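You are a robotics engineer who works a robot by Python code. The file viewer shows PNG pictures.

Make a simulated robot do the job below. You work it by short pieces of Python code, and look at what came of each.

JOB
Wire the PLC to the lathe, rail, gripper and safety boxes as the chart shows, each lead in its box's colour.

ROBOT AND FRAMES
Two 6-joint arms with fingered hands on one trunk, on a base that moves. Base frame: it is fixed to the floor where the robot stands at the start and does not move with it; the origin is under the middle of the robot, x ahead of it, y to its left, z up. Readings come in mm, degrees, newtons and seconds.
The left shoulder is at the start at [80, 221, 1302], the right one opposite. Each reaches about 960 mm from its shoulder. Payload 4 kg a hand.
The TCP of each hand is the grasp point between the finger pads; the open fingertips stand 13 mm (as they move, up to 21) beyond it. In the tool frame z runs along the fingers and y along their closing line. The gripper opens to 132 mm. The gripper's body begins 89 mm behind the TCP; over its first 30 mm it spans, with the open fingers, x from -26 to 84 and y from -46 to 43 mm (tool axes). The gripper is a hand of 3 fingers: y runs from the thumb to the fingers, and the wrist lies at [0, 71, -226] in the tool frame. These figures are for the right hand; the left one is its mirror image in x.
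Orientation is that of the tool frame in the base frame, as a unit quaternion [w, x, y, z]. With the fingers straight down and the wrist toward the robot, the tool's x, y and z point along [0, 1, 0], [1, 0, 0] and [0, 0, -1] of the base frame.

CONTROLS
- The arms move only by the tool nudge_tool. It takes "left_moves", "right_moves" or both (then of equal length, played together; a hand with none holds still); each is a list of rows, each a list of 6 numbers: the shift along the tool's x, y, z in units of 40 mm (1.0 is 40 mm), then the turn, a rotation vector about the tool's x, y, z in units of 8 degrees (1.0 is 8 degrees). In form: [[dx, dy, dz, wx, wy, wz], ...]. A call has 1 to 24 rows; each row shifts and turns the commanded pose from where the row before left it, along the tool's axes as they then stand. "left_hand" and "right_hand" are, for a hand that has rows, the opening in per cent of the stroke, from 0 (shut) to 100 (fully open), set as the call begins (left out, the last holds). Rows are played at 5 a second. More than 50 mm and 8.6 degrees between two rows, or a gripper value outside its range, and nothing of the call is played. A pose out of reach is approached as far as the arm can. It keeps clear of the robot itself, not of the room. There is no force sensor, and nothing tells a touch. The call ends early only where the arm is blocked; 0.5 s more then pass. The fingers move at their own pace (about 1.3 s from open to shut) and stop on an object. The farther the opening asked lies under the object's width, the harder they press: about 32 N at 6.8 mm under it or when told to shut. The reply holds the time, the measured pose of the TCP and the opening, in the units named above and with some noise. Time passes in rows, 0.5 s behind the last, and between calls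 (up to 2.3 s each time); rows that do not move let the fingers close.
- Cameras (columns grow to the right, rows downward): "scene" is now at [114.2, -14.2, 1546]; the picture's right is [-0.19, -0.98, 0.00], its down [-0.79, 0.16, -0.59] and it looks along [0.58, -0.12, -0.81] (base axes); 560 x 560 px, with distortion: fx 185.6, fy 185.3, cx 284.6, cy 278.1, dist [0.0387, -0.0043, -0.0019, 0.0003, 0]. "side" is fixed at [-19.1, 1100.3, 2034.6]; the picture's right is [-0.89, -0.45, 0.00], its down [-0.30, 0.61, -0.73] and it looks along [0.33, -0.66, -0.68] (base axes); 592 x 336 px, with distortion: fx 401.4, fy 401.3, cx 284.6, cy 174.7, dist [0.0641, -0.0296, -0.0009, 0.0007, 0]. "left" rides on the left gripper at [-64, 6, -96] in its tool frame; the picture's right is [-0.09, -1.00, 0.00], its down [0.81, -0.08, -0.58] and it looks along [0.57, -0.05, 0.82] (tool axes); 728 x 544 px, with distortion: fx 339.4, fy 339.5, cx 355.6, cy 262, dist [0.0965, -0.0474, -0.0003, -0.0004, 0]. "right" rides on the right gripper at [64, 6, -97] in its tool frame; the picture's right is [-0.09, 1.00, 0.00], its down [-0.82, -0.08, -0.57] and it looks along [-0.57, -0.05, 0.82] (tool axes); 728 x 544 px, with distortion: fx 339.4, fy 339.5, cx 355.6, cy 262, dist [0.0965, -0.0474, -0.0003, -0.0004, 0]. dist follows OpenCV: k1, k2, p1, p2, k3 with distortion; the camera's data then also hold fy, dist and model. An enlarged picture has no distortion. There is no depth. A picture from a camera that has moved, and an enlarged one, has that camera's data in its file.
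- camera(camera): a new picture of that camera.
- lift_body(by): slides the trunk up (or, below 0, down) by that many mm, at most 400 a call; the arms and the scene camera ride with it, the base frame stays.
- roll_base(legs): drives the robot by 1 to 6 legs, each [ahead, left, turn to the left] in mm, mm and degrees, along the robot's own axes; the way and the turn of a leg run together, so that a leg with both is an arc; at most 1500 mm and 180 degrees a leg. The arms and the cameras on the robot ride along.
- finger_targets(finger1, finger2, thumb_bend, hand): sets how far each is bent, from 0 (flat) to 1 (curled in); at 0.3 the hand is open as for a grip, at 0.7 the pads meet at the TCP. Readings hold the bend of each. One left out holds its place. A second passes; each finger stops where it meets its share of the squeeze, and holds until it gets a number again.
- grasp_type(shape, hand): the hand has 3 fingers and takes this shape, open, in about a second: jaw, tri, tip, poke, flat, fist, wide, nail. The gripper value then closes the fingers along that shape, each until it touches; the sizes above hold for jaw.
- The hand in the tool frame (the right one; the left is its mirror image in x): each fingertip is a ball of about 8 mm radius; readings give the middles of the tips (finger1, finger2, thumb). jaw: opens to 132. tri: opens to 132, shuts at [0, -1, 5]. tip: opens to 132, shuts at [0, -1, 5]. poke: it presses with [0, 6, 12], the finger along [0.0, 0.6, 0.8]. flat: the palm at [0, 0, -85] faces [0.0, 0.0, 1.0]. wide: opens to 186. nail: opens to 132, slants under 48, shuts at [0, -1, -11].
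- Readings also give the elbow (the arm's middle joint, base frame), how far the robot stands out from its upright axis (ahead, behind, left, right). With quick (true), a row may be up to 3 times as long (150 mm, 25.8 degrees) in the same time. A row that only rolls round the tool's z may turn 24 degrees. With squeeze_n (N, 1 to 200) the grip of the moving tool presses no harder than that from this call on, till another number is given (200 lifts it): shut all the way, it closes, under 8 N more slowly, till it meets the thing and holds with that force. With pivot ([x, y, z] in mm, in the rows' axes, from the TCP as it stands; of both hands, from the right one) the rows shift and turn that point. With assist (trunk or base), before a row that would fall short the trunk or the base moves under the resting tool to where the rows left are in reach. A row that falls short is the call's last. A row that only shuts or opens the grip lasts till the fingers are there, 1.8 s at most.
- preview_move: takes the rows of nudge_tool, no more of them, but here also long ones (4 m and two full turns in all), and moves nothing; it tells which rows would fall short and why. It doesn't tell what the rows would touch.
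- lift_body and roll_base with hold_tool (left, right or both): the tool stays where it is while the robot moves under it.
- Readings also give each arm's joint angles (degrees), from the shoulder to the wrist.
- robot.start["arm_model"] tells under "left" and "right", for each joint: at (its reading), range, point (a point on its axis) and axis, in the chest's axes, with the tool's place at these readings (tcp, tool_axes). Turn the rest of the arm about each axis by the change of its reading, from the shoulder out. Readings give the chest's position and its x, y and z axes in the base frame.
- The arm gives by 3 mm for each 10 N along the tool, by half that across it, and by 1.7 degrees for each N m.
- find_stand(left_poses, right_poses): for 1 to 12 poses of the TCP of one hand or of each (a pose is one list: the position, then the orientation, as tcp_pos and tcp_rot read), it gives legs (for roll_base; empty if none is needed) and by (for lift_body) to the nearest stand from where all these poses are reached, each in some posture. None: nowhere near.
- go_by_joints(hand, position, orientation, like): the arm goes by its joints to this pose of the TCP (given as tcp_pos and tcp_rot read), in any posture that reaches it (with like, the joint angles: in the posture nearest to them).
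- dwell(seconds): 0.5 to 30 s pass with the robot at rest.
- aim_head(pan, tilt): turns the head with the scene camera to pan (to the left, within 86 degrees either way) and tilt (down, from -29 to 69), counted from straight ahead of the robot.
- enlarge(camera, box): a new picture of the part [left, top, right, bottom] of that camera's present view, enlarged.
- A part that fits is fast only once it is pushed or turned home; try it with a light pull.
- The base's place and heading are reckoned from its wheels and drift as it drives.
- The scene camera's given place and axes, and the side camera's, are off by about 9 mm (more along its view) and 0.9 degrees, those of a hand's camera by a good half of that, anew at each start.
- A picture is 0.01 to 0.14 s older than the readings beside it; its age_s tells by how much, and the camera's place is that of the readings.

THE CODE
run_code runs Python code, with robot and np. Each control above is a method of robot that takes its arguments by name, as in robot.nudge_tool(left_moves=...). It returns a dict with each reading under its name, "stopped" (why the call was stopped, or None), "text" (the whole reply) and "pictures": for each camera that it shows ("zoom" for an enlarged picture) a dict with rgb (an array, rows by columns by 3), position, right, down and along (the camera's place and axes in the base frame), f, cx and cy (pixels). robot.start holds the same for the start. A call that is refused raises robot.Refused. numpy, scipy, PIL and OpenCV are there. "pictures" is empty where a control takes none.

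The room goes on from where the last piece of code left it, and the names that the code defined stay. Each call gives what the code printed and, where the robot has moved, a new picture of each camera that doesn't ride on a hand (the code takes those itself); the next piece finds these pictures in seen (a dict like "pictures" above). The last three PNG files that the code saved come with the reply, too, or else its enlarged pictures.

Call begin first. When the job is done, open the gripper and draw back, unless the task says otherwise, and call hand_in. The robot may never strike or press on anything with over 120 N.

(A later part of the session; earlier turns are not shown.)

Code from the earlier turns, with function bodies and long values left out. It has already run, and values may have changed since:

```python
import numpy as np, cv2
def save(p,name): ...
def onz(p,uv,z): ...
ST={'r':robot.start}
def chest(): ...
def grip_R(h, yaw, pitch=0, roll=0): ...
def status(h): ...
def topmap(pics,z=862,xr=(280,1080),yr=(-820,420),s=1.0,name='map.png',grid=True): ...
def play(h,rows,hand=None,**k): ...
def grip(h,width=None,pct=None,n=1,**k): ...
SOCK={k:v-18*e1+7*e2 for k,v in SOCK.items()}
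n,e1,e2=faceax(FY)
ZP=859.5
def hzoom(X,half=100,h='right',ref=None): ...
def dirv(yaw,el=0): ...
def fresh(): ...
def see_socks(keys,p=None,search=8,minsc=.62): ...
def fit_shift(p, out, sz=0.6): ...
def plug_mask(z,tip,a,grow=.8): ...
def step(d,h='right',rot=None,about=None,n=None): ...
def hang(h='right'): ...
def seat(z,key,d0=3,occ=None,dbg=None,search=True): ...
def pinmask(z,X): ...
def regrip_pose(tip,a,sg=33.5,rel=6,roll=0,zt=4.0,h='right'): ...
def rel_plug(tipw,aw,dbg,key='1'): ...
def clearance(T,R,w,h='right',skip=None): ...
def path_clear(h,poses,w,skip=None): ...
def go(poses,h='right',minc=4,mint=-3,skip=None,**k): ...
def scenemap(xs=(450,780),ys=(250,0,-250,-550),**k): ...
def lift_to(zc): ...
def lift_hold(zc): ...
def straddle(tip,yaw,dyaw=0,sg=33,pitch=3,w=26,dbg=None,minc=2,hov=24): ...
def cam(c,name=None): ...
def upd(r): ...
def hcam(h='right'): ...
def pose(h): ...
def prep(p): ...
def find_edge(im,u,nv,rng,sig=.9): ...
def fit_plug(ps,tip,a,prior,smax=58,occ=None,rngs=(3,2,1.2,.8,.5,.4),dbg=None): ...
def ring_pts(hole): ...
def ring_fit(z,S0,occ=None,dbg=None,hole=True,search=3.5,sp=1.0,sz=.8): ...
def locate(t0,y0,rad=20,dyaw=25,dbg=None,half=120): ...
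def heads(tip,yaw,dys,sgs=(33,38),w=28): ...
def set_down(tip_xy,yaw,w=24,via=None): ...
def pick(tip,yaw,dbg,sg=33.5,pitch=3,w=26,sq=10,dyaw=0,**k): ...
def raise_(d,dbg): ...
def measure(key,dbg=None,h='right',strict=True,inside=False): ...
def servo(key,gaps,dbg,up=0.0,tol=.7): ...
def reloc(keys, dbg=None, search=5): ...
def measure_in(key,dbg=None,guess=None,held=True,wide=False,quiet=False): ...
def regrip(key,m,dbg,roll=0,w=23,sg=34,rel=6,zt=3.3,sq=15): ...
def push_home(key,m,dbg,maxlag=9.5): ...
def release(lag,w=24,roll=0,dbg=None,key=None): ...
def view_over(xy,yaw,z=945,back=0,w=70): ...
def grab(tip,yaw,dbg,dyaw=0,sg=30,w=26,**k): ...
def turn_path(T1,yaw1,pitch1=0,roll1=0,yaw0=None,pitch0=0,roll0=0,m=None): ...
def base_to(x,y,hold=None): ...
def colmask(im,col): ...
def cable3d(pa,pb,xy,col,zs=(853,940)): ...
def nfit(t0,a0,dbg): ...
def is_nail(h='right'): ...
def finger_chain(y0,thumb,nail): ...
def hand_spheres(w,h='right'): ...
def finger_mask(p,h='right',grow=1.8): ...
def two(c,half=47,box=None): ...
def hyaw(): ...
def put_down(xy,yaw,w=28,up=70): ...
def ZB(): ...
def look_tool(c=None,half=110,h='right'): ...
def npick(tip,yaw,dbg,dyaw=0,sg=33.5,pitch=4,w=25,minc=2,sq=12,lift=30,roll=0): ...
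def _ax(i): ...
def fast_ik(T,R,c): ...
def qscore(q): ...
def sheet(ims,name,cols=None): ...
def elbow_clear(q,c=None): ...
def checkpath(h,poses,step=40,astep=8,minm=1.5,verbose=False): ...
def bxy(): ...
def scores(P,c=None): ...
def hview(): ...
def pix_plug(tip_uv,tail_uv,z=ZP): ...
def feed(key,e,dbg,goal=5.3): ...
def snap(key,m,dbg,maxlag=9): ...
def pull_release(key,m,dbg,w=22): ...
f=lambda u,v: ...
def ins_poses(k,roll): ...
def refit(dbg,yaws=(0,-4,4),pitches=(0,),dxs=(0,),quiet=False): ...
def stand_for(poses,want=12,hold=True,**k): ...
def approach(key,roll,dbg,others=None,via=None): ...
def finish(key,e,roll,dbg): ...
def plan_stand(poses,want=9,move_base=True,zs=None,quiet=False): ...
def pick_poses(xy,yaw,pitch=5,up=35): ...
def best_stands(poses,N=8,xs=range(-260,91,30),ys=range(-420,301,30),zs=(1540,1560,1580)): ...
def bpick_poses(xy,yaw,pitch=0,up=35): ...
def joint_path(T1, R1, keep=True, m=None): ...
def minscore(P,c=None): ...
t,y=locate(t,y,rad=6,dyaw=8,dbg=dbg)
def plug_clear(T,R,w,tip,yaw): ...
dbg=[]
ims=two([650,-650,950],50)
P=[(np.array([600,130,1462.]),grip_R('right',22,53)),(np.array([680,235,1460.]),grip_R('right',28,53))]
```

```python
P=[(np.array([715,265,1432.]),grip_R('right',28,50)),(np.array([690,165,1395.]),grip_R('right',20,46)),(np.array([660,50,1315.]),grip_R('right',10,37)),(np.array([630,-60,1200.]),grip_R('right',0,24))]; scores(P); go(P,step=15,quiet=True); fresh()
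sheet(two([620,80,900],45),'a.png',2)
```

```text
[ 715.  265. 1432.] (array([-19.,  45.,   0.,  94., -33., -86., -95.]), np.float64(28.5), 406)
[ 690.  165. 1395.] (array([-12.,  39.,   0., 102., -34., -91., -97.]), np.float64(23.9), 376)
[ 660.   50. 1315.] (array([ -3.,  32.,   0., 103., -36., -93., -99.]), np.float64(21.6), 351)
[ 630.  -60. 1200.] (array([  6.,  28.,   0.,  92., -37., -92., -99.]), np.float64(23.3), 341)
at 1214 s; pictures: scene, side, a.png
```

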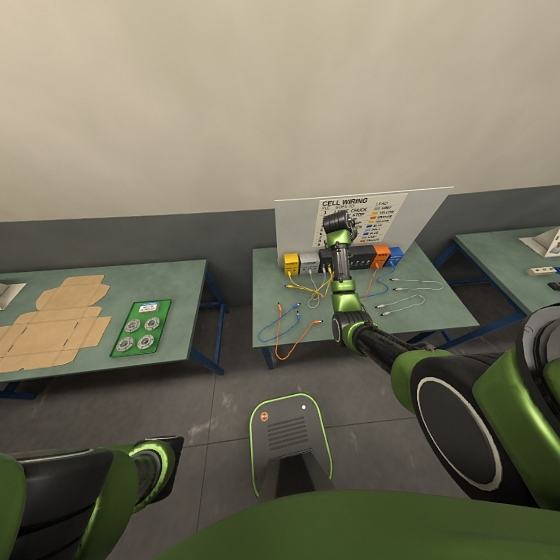

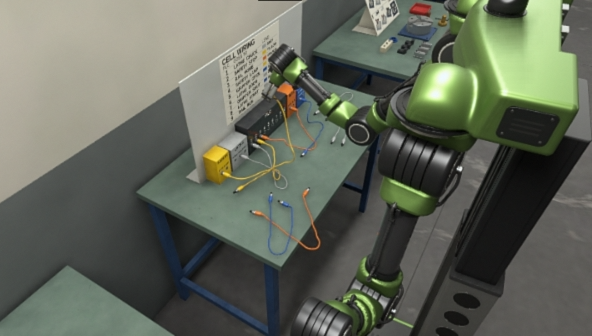

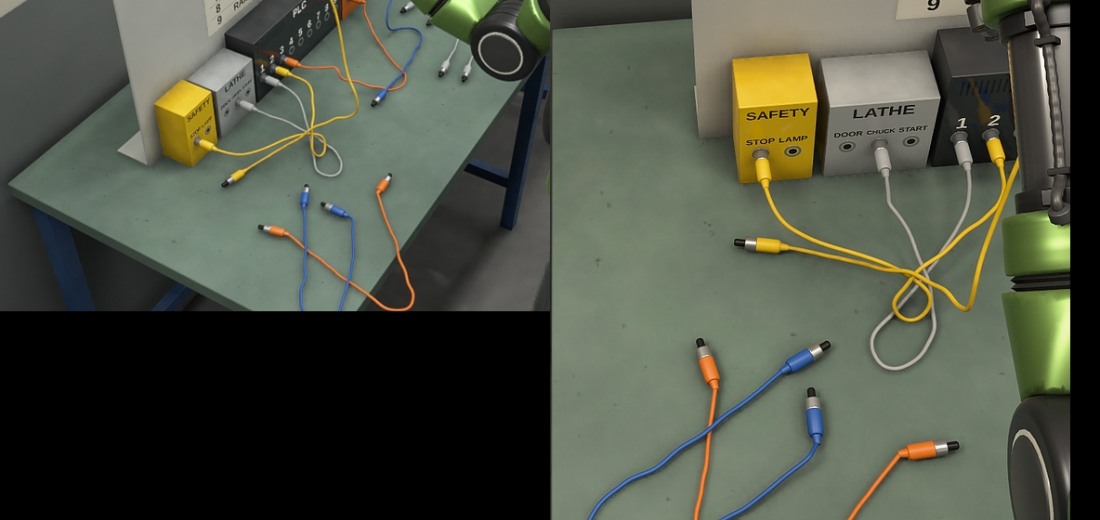

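```python
P=[(np.array([600,-130,1070.]),grip_R('right',-4,12,10)),(np.array([590,-170,965.]),grip_R('right',-4,4,25))]; scores(P); go(P,step=15,quiet=True); fresh()
stand_for(ins_poses('4',30),want=12)
dbg=[]
try: e=approach('4',30,dbg)
finally: sheet(dbg[:1]+dbg[-3:],'a.png',2)
```

```text
[ 600. -130. 1070.] (array([ 17.,  30.,   0.,  71., -27., -85., -99.]), np.float64(24.0), 345)
[ 590. -170.  965.] None
path fails at [ 590. -170.  965.] [  25.5   52.8    0.    12.1  -15.4  -57.2 -101.9] 1.5
Traceback (most recent call last):
  File "code195", line 1, in <module>
    P=[(np.array([600,-130,1070.]),grip_R('right',-4,12,10)),(np.array([590,-170,965.]),grip_R('right',-4,4,25))]; scores(P); go(P,step=15,quiet=True); fresh()
                                                                                                                              ~~^^^^^^^^^^^^^^^^^^^^^^
RuntimeError: path not reachable
at 1214 s; pictures: none, as the robot has not moved
```

```python
go([(np.array([600,-130,1070.]),grip_R('right',-4,12,10))],step=15,quiet=True); fresh()
stand_for(ins_poses('4',30)+[pose('right')],want=12)
go([(np.array([590,-170,965.]),grip_R('right',-4,4,25))],step=15,quiet=True)
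dbg=[]
try: e=approach('4',30,dbg)
finally: sheet(dbg[:1]+dbg[-3:],'a.png',2)
```

```text
stand [  66.   180.  1520.     8.8]
base [63.7, 181.1, -0.3] None
in hand: tip [-34.7  -1.4  -7.5] axis [-0.5 -8. ] yaw -1.6 pitch 0.7 inl 0.92 w 9.6
coarse 4 0.8 [ 2.5 -2.1]
coarse 5 0.81 [ 1.3 -1.7]
reloc 4 [ 5.8 -1.4 -1.1] 81 81
reloc 5 [ 5.2 -1.4 -1.1] 81 81
in hand: tip [-34.8  -1.4  -7.3] axis [-0.4 -7.9] yaw -1.6 pitch 1.0 inl 0.97 w 9.6
4 gap 17.5 right -1.8 up -2.1 | yaw -0.4 el 0.3 | tip [-35.   -1.6  -7.8] cz -8.0 inl 1.00 ring 77/77 jump 0.3 w 9.7
4 gap 8.0 right -0.2 up -0.4 | yaw -0.4 el 0.0 | tip [-34.9  -1.6  -7.8] cz -8.1 inl 0.97 ring 62/62 jump 2.3 w 9.7
4 gap 3.1 right 0.5 up 0.2 | yaw -0.4 el -0.0 | tip [-34.8  -1.5  -7.8] cz -8.1 inl 0.95 ring 58/58 jump 0.7 w 9.7
at 1234 s; pictures: scene, side, a.png
```

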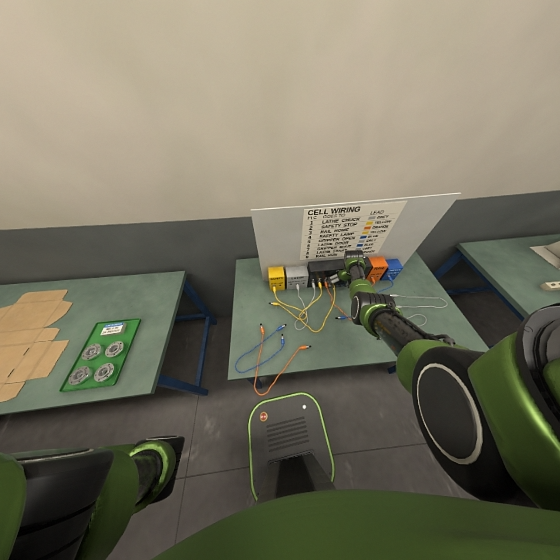

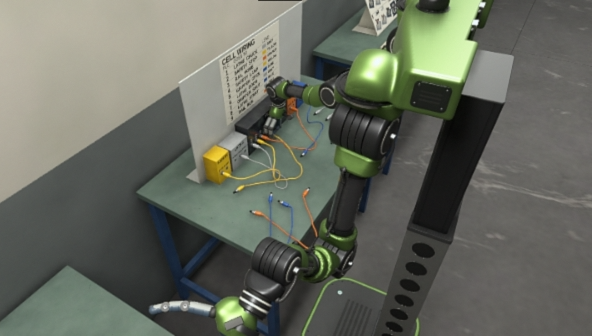

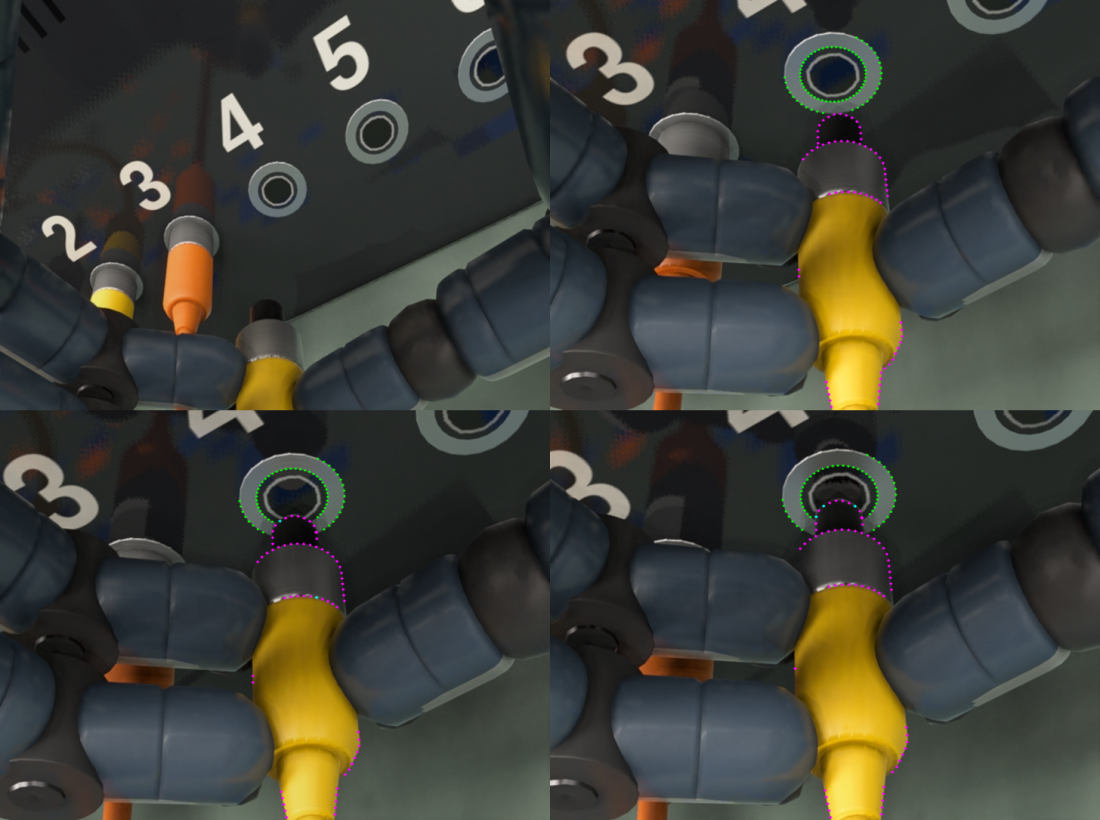

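```python
dbg=[]
try:
    m=finish('4',e,30,dbg)
finally: sheet(dbg[-6:],'a.png',3)
```

```text
4 depth 2.4 yaw -1.5 el 1.7 | tip [-35.7  -1.8  -8.2] cy -0.6 cz -7.2 inl 0.89 ring 49 | tcp-face 33.3 w 10.0 roll 29.9 pitch 0.7 yaw 1.5
   cmd 5.6 lag 0.6 slip -0.9 rot 2.1
4 depth 3.5 yaw -0.4 el 0.4 | tip [-34.6  -1.4  -8.1] cy -0.4 cz -8.2 inl 0.91 ring 30 | tcp-face 31.0 w 10.0 roll 30.0 pitch 0.7 yaw 1.5
   cmd 8.6 lag 1.9 slip 0.3 rot 0.3
4 depth 5.2 yaw -1.5 el 0.6 | tip [-34.6  -2.   -8.7] cy -0.6 cz -8.3 inl 0.89 ring 30 | tcp-face 29.4 w 10.0 roll 29.9 pitch 0.7 yaw 1.4
   cmd 10.6 lag 2.3 slip 0.2 rot 1.2
4 depth 5.9 yaw -0.8 el 0.9 | tip [-34.3  -1.5  -8.4] cy -0.5 cz -8.2 inl 0.91 ring 20 | tcp-face 28.3 w 9.7 roll 29.9 pitch 0.7 yaw 1.5
   cmd 12.6 lag 3.4 slip 0.5 rot 1.0
right w 22.4 bend [0.69, 0.69, 0.48] tips [[12.3, 18.3, -10.8], [-12.1, 19.2, -11.1], [-0.2, -19.9, -11.6]]
4 depth 6.1 yaw -2.3 el 1.6 | tip [-32.6  -2.8  -9.2] cy -1.3 cz -8.2 inl 0.84 ring 29 | tcp-face 26.5 w 22.4 roll 29.9 pitch 0.7 yaw 1.5
4 depth 5.6 yaw -2.5 el 1.8 | tip [-35.5  -0.2  -6.1] cy -0.2 cz -9.9 inl 0.93 ring 19 | tcp-face 28.6 w 22.4 roll 29.9 pitch 8.8 yaw -1.3
4 depth 6.5 yaw -2.8 el 2.6 | tip [-34.5   0.1  -7.8] cy 0.1 cz -11.2 inl 0.90 ring 28 | tcp-face 26.3 w 22.4 roll 29.8 pitch 9.2 yaw -1.1
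right w 11.5 bend [0.73, 0.73, 0.53] tips [[12.3, 11.4, -12.0], [-12.5, 12.7, -12.0], [-0.6, -13.5, -14.1]]
4 depth 6.9 yaw -2.7 el 2.0 | tip [-35.   -0.4  -8.2] cy -0.2 cz -12.0 inl 0.93 ring 21 | tcp-face 26.3 w 11.5 roll 29.8 pitch 9.3 yaw -1.1
4 depth 7.3 yaw -1.0 el 0.6 | tip [-35.6  -0.8  -7.7] cy -0.3 cz -11.4 inl 0.95 ring 15 | tcp-face 27.2 w 11.5 roll 30.1 pitch 6.9 yaw 0.1
4 depth 7.2 yaw -0.6 el 0.2 | tip [-35.1  -0.7  -8. ] cy -0.3 cz -11.7 inl 1.00 ring 14 | tcp-face 26.7 w 11.6 roll 30.2 pitch 6.6 yaw 0.2
   cmd 2.5 lag 2.7 slip 0.5
4 depth 7.4 yaw -1.6 el 2.2 | tip [-35.7  -0.7  -8.5] cy -0.5 cz -11.0 inl 0.91 ring 18 | tcp-face 27.1 w 11.6 roll 30.1 pitch 6.8 yaw 0.1
   cmd 5.0 lag 5.3 slip -0.1
4 depth 8.5 yaw -1.0 el 2.6 | tip [-33.6  -0.9  -9.7] cy -1.1 cz -12.0 inl 0.91 ring 11 | tcp-face 23.7 w 11.5 roll 30.1 pitch 6.8 yaw 0.2
   cmd 7.5 lag 3.6 slip 2.0
4 depth 13.7 yaw -3.8 el 4.2 | tip [-37.   -2.2  -9.1] cy -1.3 cz -9.9 inl 0.85 ring -6 | tcp-face 22.0 w 11.5 roll 30.2 pitch 6.7 yaw 0.3
   cmd 10.0 lag 4.6 slip -1.3
4 depth 15.1 yaw -6.5 el 8.8 | tip [-38.4  -2.3 -10.5] cy -1.4 cz -7.7 inl 0.74 ring -3 | tcp-face 21.8 w 11.5 roll 30.2 pitch 6.7 yaw 0.3
   cmd 11.5 lag 5.9 slip -2.7
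at 1250 s; pictures: scene, side, a.png
```

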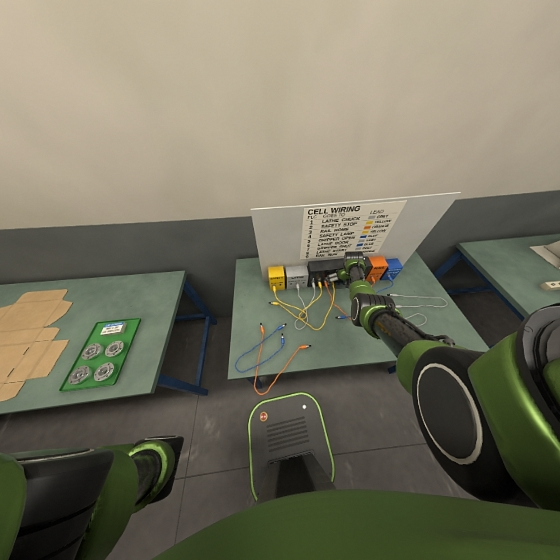

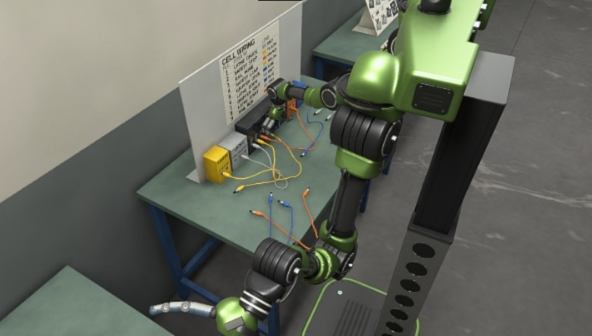

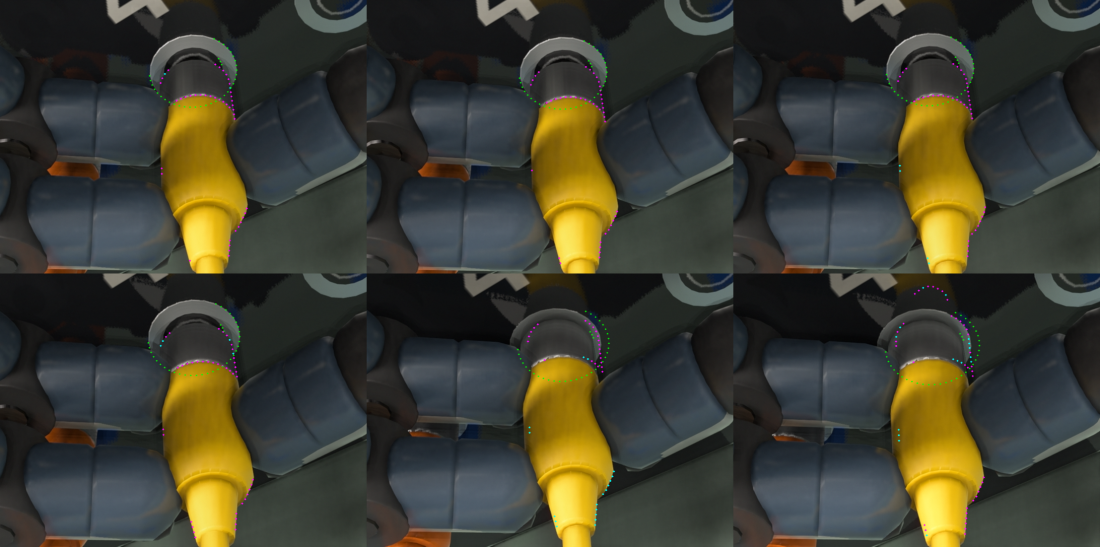

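```python
dbg=[]
try: pull_release('4',m,dbg)
finally: sheet(dbg,'a.png',2)
T,R=pose('right'); go([(T-n*60+[0,-10,35],R)],quiet=True); fresh()
t=onz(seen['side'],(235,191),ZP); print(t)
stand_for(pick_poses(t[:2],85)+ins_poses('LAMP',30)+[pose('right')],want=11)
P=[(np.array([620,-20,1000.]),grip_R('right',30,10)),(np.array([t[0]-5,t[1]-60,930.]),grip_R('right',80,5))]; scores(P); go(P,quiet=True); fresh(); save(hview(),'b.png')
```

```text
4 depth 15.6 yaw -3.7 el 5.7 | tip [-38.3  -1.5  -7.8] cy -1.0 cz -7.9 inl 0.82 ring -4 | tcp-face 21.5 w 11.7 roll 30.1 pitch 7.0 yaw 0.3
   pull: hand back -0.3 of 7.9
4 depth 15.8 yaw -5.6 el 10.0 | tip [-38.6  -0.9 -10.3] cy -0.9 cz -7.1 inl 0.59 ring -8 | tcp-face 21.3 w 11.6 roll 30.2 pitch 6.7 yaw 0.2
right w 21.3 bend [0.7, 0.7, 0.48] tips [[11.4, 17.9, -11.4], [-11.9, 17.6, -11.0], [0.2, -19.5, -12.1]]
[688.7 144.8 859.5]
stand [  63.6  181.1 1500.    11.9]
[ 620.  -20. 1000.] (array([  -9.,    6.,    0.,  105.,  -33.,  -87., -113.]), np.float64(25.1), 215)
[684.  85. 930.] (array([ -14.,   15.,    0.,   82.,  -14.,  -59., -151.]), np.float64(12.6), 217)
at 1265 s; pictures: scene, side, a.png, b.png
```

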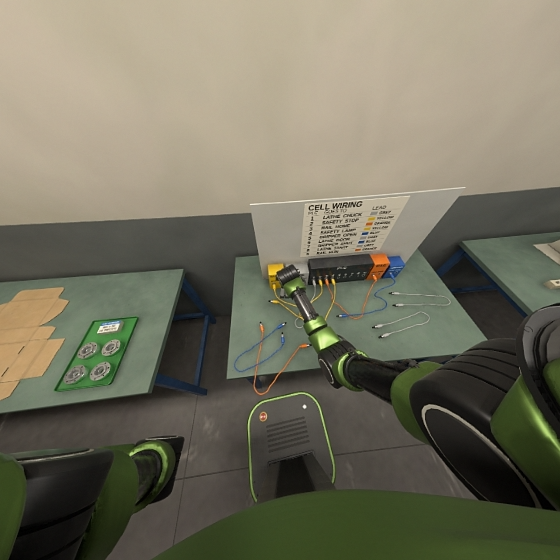

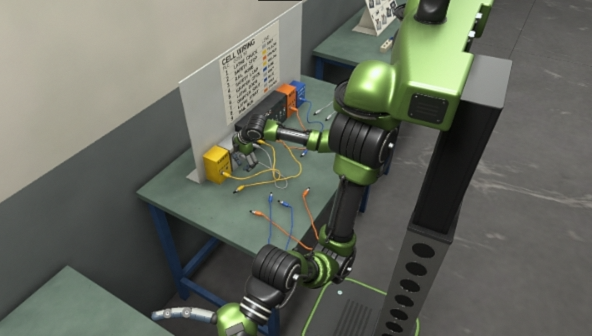

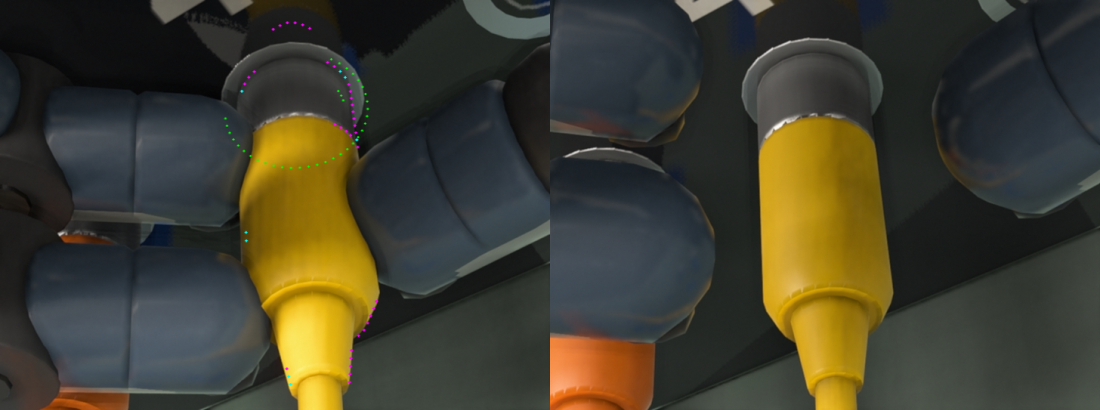

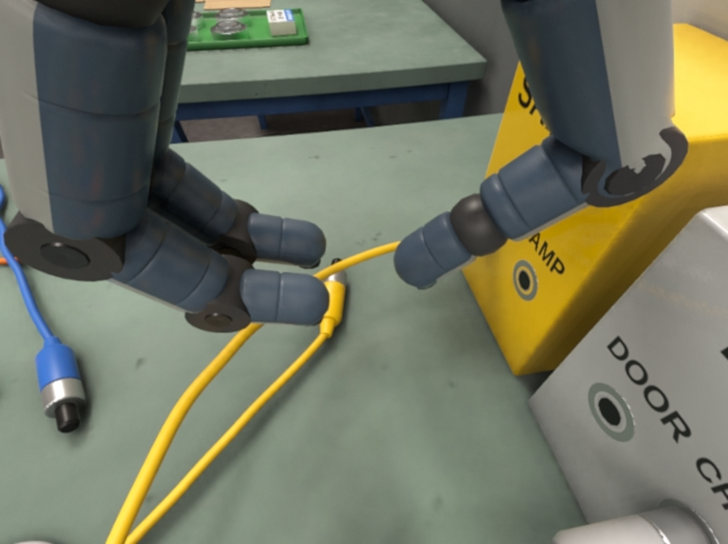

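```python
go((np.array([672,150,945.]),grip_R('right',88,0)),hand=60/1.32,quiet=True); fresh(); a=hcam(); save(hview(),'a.png')
topmap([hzoom([685,140,860],150)],z=859.5,xr=(610,790),yr=(70,230),s=4,name='b.png')
z=hzoom(SOCK['LAMP'],70); S,g,t_=ring_fit(z,SOCK['LAMP'],finger_mask(z),None,hole=False,search=8,sp=6); print(S-SOCK['LAMP'],g,t_)
```

```text
[ 3.7  0.5 -0.5] 81 81
at 1267 s; pictures: scene, side, a.png, b.png
```

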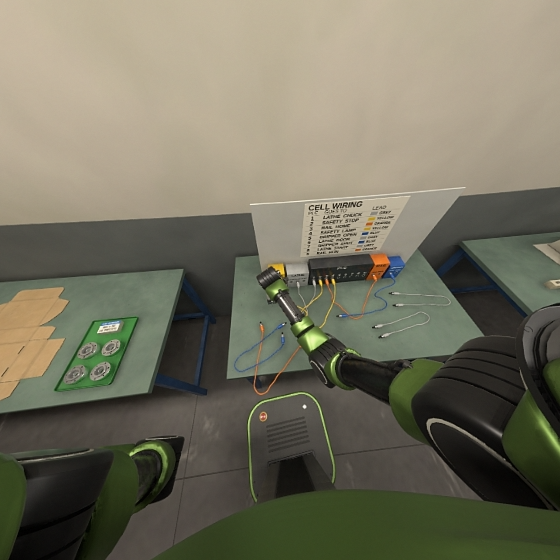

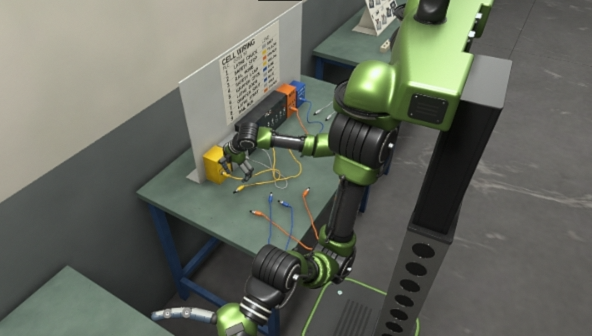

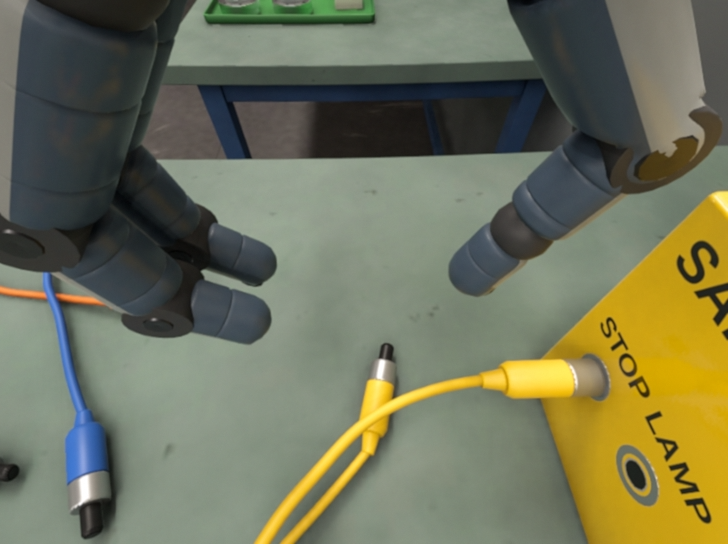

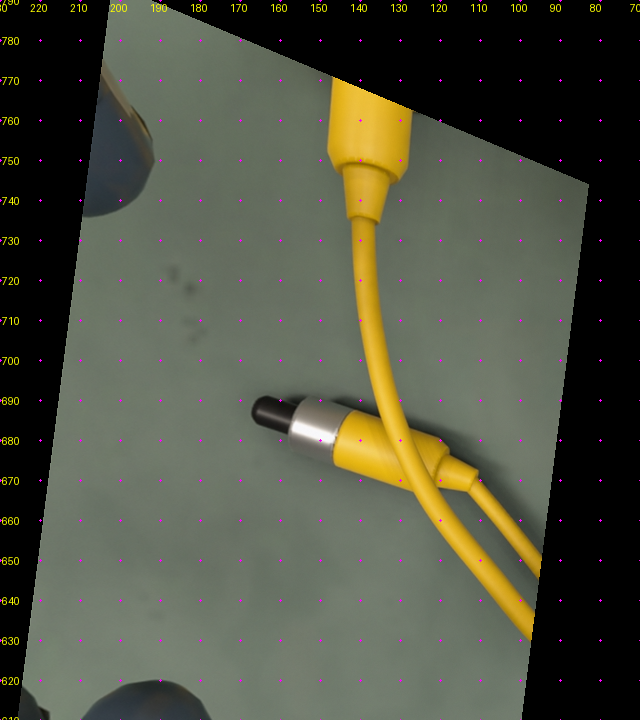

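```python
d=S-SOCK['LAMP']; d[2]=0
for k in SOCK: SOCK[k]=SOCK[k]+d
R=grip_R('right',89,-5); T=np.array([683.5,152,848.5])
print(clearance(T,R,24),clearance(T+[0,0,20],R,24),fast_ik(T,R,chest()[0]))
grip('right',23)
go((T+[0,0,45],R),step=15,quiet=True); fresh(); a=hview()
go((T+[0,0,8],R),step=8,quiet=True,minc=3); fresh(); b=hview(); status('right')
sheet([a,b],'a.png')
```

```text
{'box': 17.31762459575815, 'board': 86.45412085744209, 'table': -1.5877272339627098, 'plug': 12.188339808530715} {'box': 17.31762459575815, 'board': 86.45412085744209, 'table': 18.41227276603729, 'plug': 11.453861488951317} [ -24.3   23.6    0.    55.7  -27.3  -46.9 -143.6]
right w 23.2 bend [0.69, 0.69, 0.48] tips [[12.7, 19.6, -10.6], [-11.5, 20.2, -11.1], [-0.4, -19.8, -11.7]]
right p [684.5 153.6 856.9] q [ -24.8   22.8    0.    58.8  -26.5  -48.6 -144.8] w 23.0 stopped None t 1272.3
at 1272 s; pictures: scene, side, a.png
```

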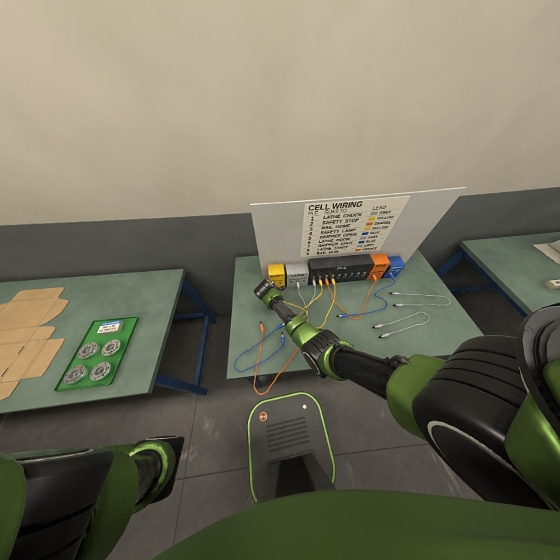

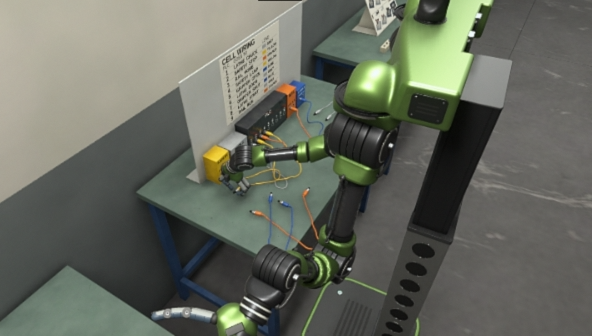

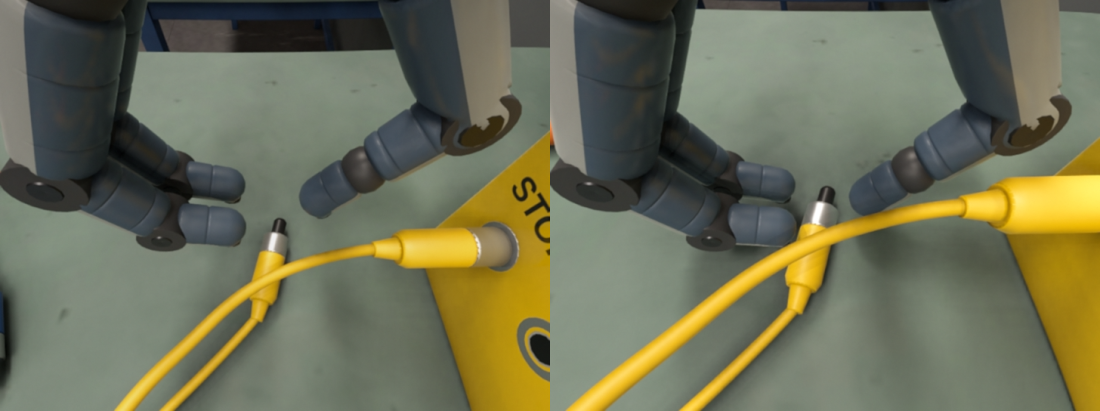

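```python
go((np.array([682,149.5,847.5]),R),step=5,quiet=True,minc=3,mint=-5); play('right',[[0]*6],0,squeeze_n=6); fresh(); a=hview(); print(ST['r']['right_grip_width'])
P=[(np.array([682,152,853.]),R),(np.array([670,200,853.]),grip_R('right',85,-3)),(np.array([665,235,853.]),grip_R('right',60,0))]; scores(P); go(P,step=8,astep=4,minc=3,mint=-5,quiet=True); fresh(); b=hview(); print(ST['r']['right_grip_width'])
sheet([a,b],'a.png')
```

```text
11.1
[682. 152. 853.] (array([ -24.,   23.,    0.,   57.,  -27.,  -48., -144.]), np.float64(16.7), 203)
[670. 200. 853.] (array([ -29.,   25.,    0.,   54.,  -31.,  -50., -133.]), np.float64(16.2), 205)
[665. 235. 853.] (array([ -34.,   33.,    0.,   42.,  -41.,  -62., -100.]), np.float64(10.7), 215)
10.2
at 1279 s; pictures: scene, side, a.png
```

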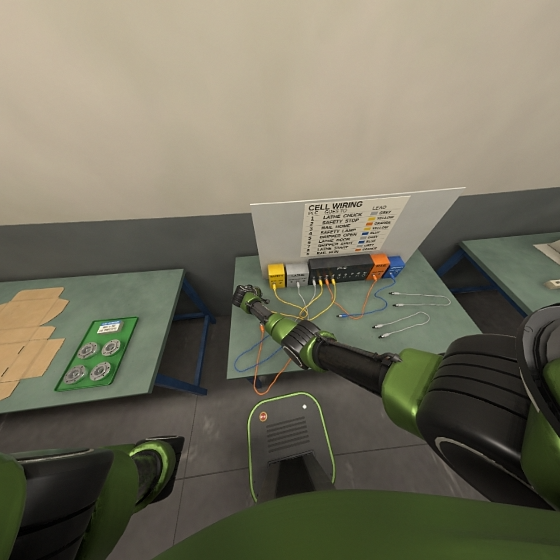

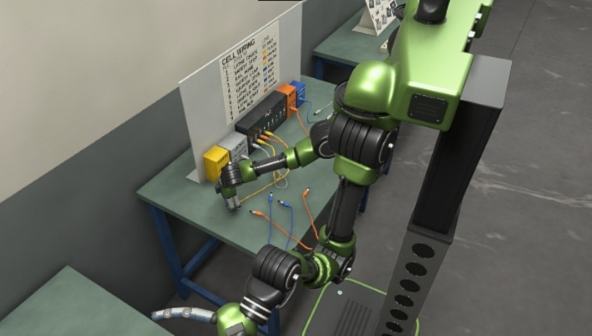

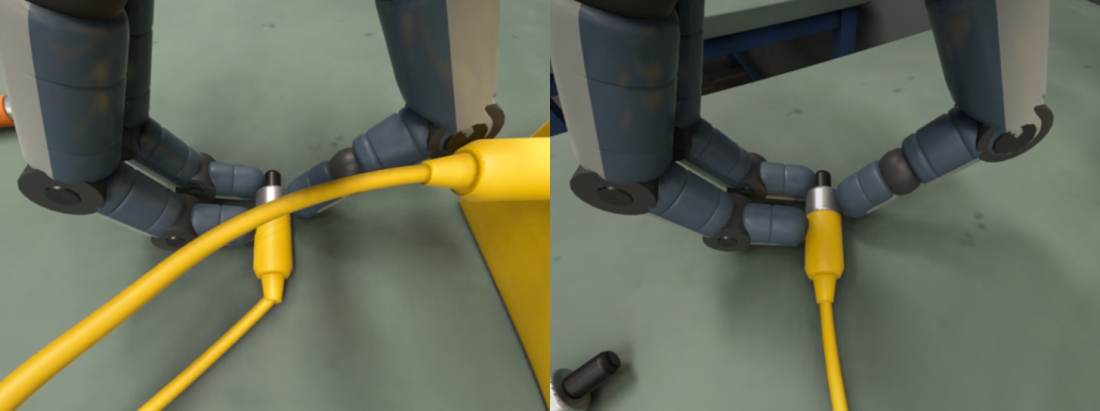

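```python
T,R=pose('right'); go((T+[0,0,-4],R),step=5,mint=-5,quiet=True); grip('right',24); fresh()
T,R=pose('right'); go((T+[0,0,30]-dirv(60)*15,R),step=8,mint=-5,quiet=True); fresh()
dbg=[]; t,y=locate(T+dirv(60)*17,60,rad=18,dyaw=25,dbg=dbg)
try: npick(t,y,dbg,sg=34,pitch=4.5,sq=13,w=24)
finally: sheet(dbg+[hview()],'a.png',2)
```

```text
right w 24.2 bend [0.69, 0.68, 0.48] tips [[11.5, 20.2, -11.5], [-11.8, 19.5, -10.3], [-0.5, -21.2, -12.0]]
plug [666.4 248.4 858.5] yaw 65.3 sc 1.72 inl 0.86 gap 107.5
in hand: tip [-31.7  -0.9  -7.9] axis [-0.1 -9.4] yaw -1.4 pitch 2.7 inl 1.00 w 10.1
at 1292 s; pictures: scene, side, a.png
```

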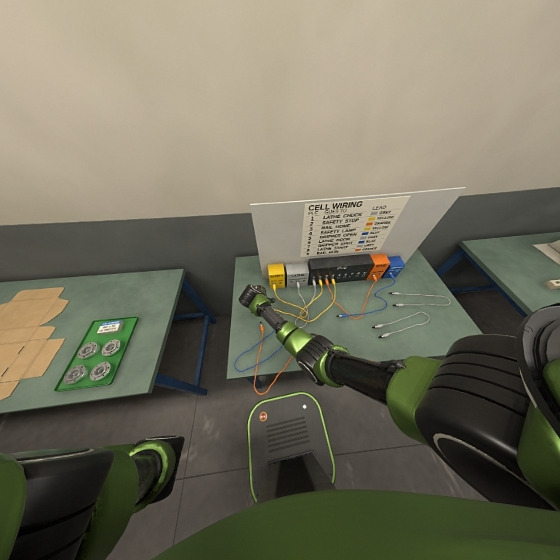

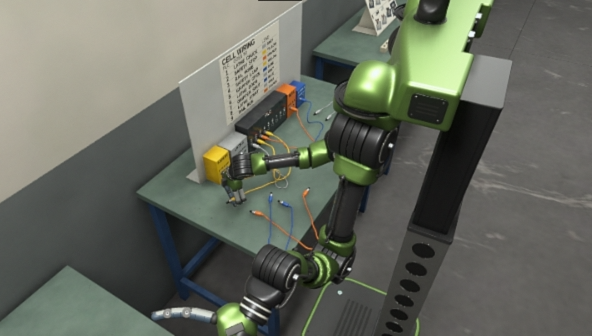

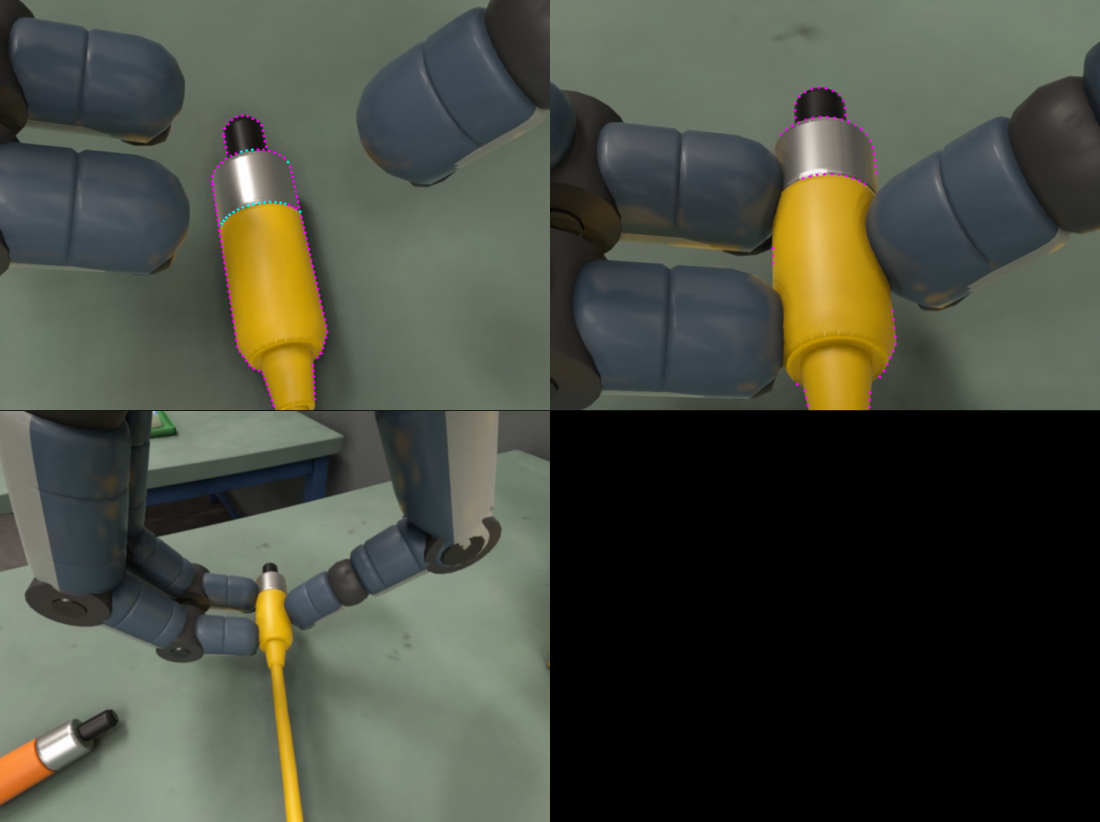

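```python
P=[(np.array([640,200,950.]),grip_R('right',45,4)),(np.array([650,105,965.]),grip_R('right',0,4,20))]; scores(P); go(P,step=15,quiet=True); fresh()
stand_for(ins_poses('LAMP',30)+[pose('right')],want=11)
dbg=[]
try: e=approach('LAMP',30,dbg)
finally: sheet(dbg[:1]+dbg[-3:],'a.png',2)
```

```text
[640. 200. 950.] (array([ -33.,   21.,    0.,   76.,  -38.,  -85., -102.]), np.float64(26.3), 232)
[650. 105. 965.] (array([ -15.,   20.,    0.,   82.,  -21., -104.,  -78.]), np.float64(10.8), 226)
stand [  63.6  181.1 1500.3   10.4]
in hand: tip [-31.9  -0.7  -7.6] axis [-0.2 -9.1] yaw -1.0 pitch 2.6 inl 0.97 w 10.0
coarse LAMP 0.84 [-0.1 -0.2]
coarse DOOR 0.57 [1.5 0.9]
reloc LAMP [-0.1  0.1  0.3] 121 129
reloc DOOR [-1.4 -1.2  0.2] 117 129
in hand: tip [-31.7  -0.8  -7.5] axis [-0.2 -9.2] yaw -1.0 pitch 3.0 inl 0.97 w 10.0
LAMP gap 19.3 right 0.7 up 1.4 | yaw 0.4 el -0.4 | tip [-31.7  -0.8  -7.3] cz -9.1 inl 0.91 ring 122/129 jump 1.9 w 10.0
LAMP gap 8.7 right -0.5 up -0.2 | yaw 0.4 el -0.6 | tip [-31.7  -0.8  -7.3] cz -9.2 inl 0.94 ring 96/103 jump 2.5 w 10.0
LAMP gap 1.8 right -1.2 up -0.6 | yaw 0.0 el 0.1 | tip [-31.9  -0.7  -7.4] cz -8.9 inl 0.97 ring 70/76 jump 0.8 w 10.0
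LAMP gap 0.5 right 0.6 up -0.3 | yaw -0.1 el 0.4 | tip [-32.   -0.7  -7.4] cz -8.8 inl 0.94 ring 73/80 jump 0.4 w 10.0
at 1304 s; pictures: scene, side, a.png
```

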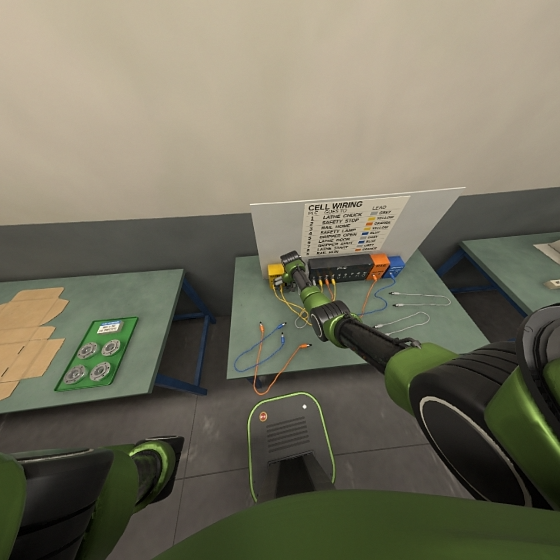

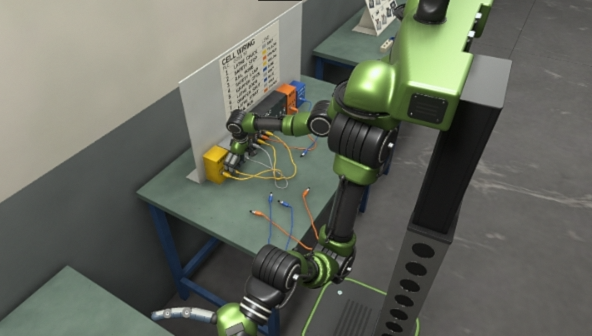

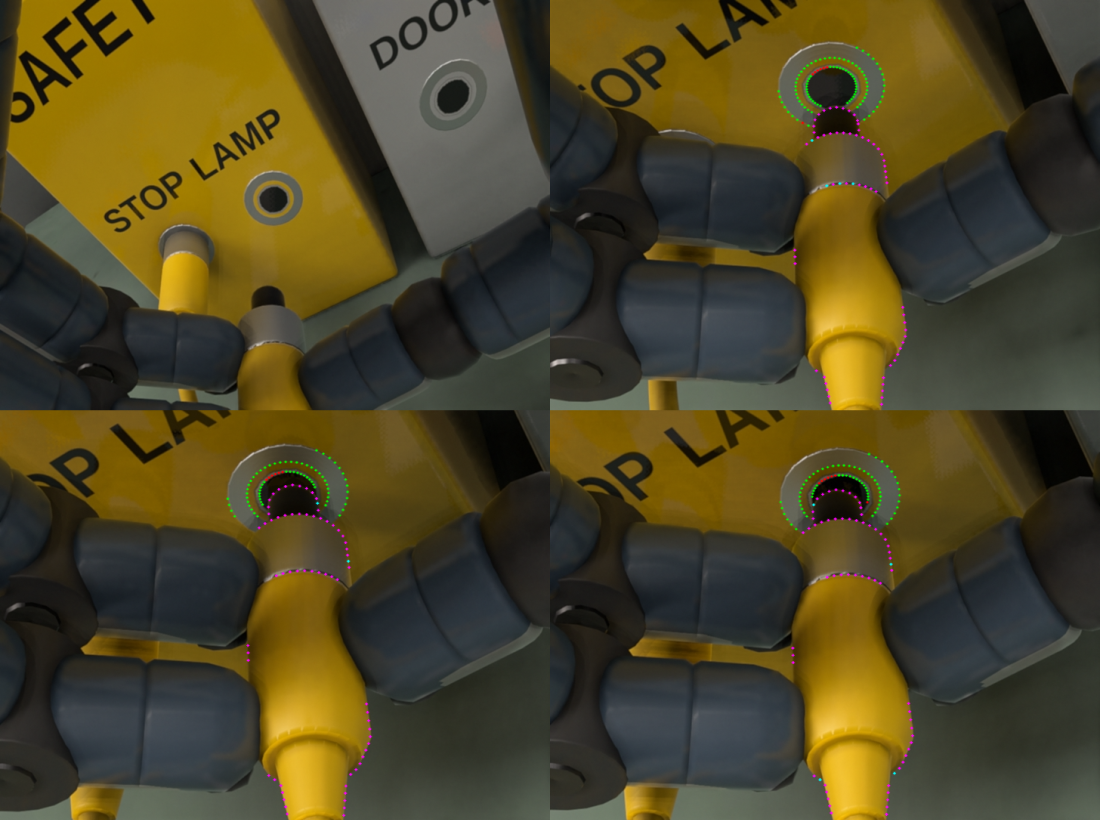

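```python
dbg=[]
try:
    m=finish('LAMP',e,30,dbg)
finally: sheet(dbg[-6:],'a.png',3)
```

```text
LAMP depth -0.3 yaw -1.4 el 0.9 | tip [-31.9  -1.4  -8.8] cy -0.4 cz -9.5 inl 0.62 ring 53 | tcp-face 31.7 w 10.0 roll 30.2 pitch 2.7 yaw 1.0
   cmd 3.0 lag 2.7 slip 0.0 rot 0.0
LAMP depth -2.2 yaw -0.4 el -0.7 | tip [-29.4  -1.1  -9. ] cy -0.2 cz -10.6 inl 0.65 ring 52 | tcp-face 31.1 w 10.0 roll 30.2 pitch 2.7 yaw 1.0
   cmd 6.0 lag 5.2 slip 0.0 rot 0.0
Traceback (most recent call last):
  File "code204", line 3, in <module>
    m=finish('LAMP',e,30,dbg)
RuntimeError: pin does not enter
at 1305 s; pictures: scene, side, a.png
```

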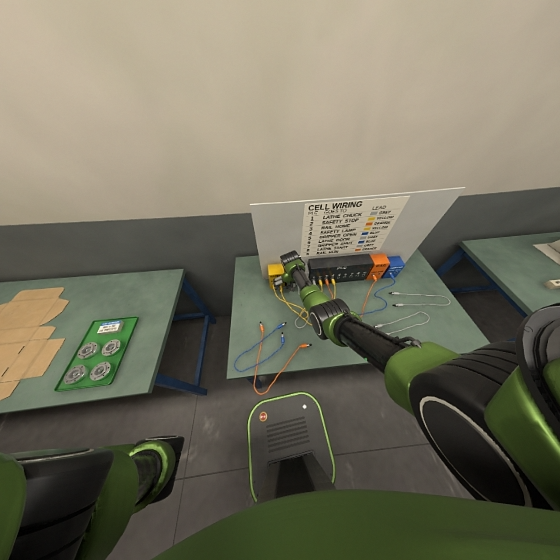

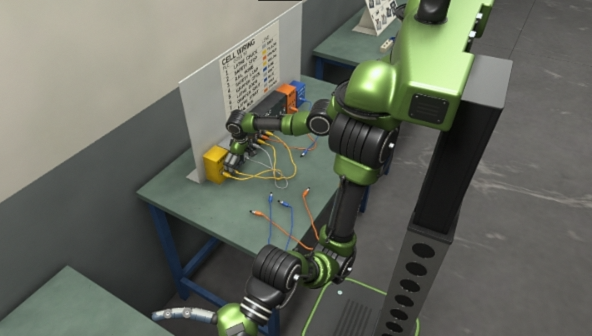

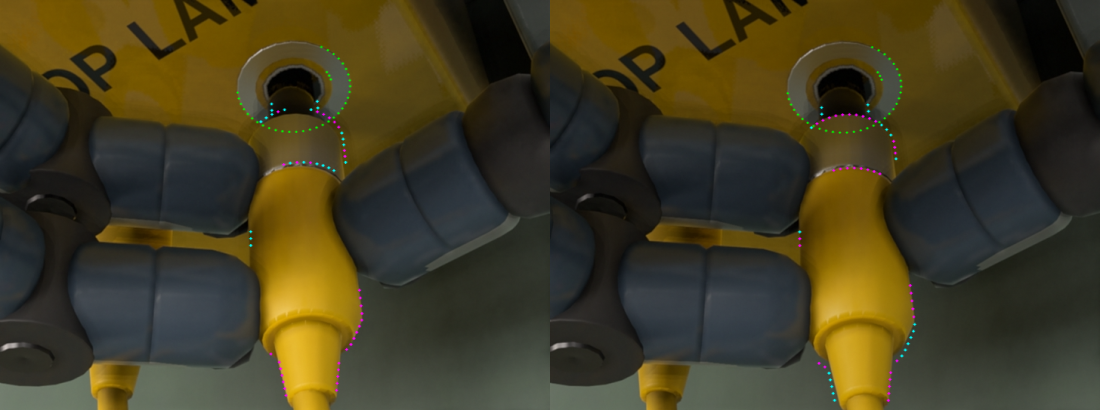

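```python
step(-n*10,n=3); fresh(); dbg=[]
refit(dbg,(0,),(0,),(0,-1.5))
try: e=servo('LAMP',[2.2],dbg,up=-0.0+1.2,tol=.6)
finally: sheet(dbg[:1]+dbg[-3:],'a.png',2)
```

```text
in hand: tip [-31.6  -0.8  -7.1] axis [-0.2 -9. ] yaw -1.2 pitch 3.5 inl 0.92 w 10.0
LAMP gap 5.6 right 1.3 up 0.5 | yaw 0.4 el -0.8 | tip [-31.6  -0.8  -7.1] cz -9.0 inl 0.86 ring 92/99 jump 0.5 w 10.0
LAMP gap 2.0 right 0.1 up -2.4 | yaw 0.0 el -0.1 | tip [-31.7  -0.8  -7.2] cz -8.8 inl 0.93 ring 66/71 jump 1.1 w 10.0
LAMP gap 0.8 right 0.1 up -0.3 | yaw -0.0 el -0.1 | tip [-31.8  -0.8  -7.1] cz -8.7 inl 0.96 ring 73/79 jump 1.2 w 10.0
LAMP gap 1.5 right 0.3 up -1.5 | yaw 0.6 el -0.3 | tip [-31.8  -0.7  -6.8] cz -8.6 inl 0.98 ring 69/76 jump 1.1 w 10.4
at 1310 s; pictures: scene, side, a.png
```

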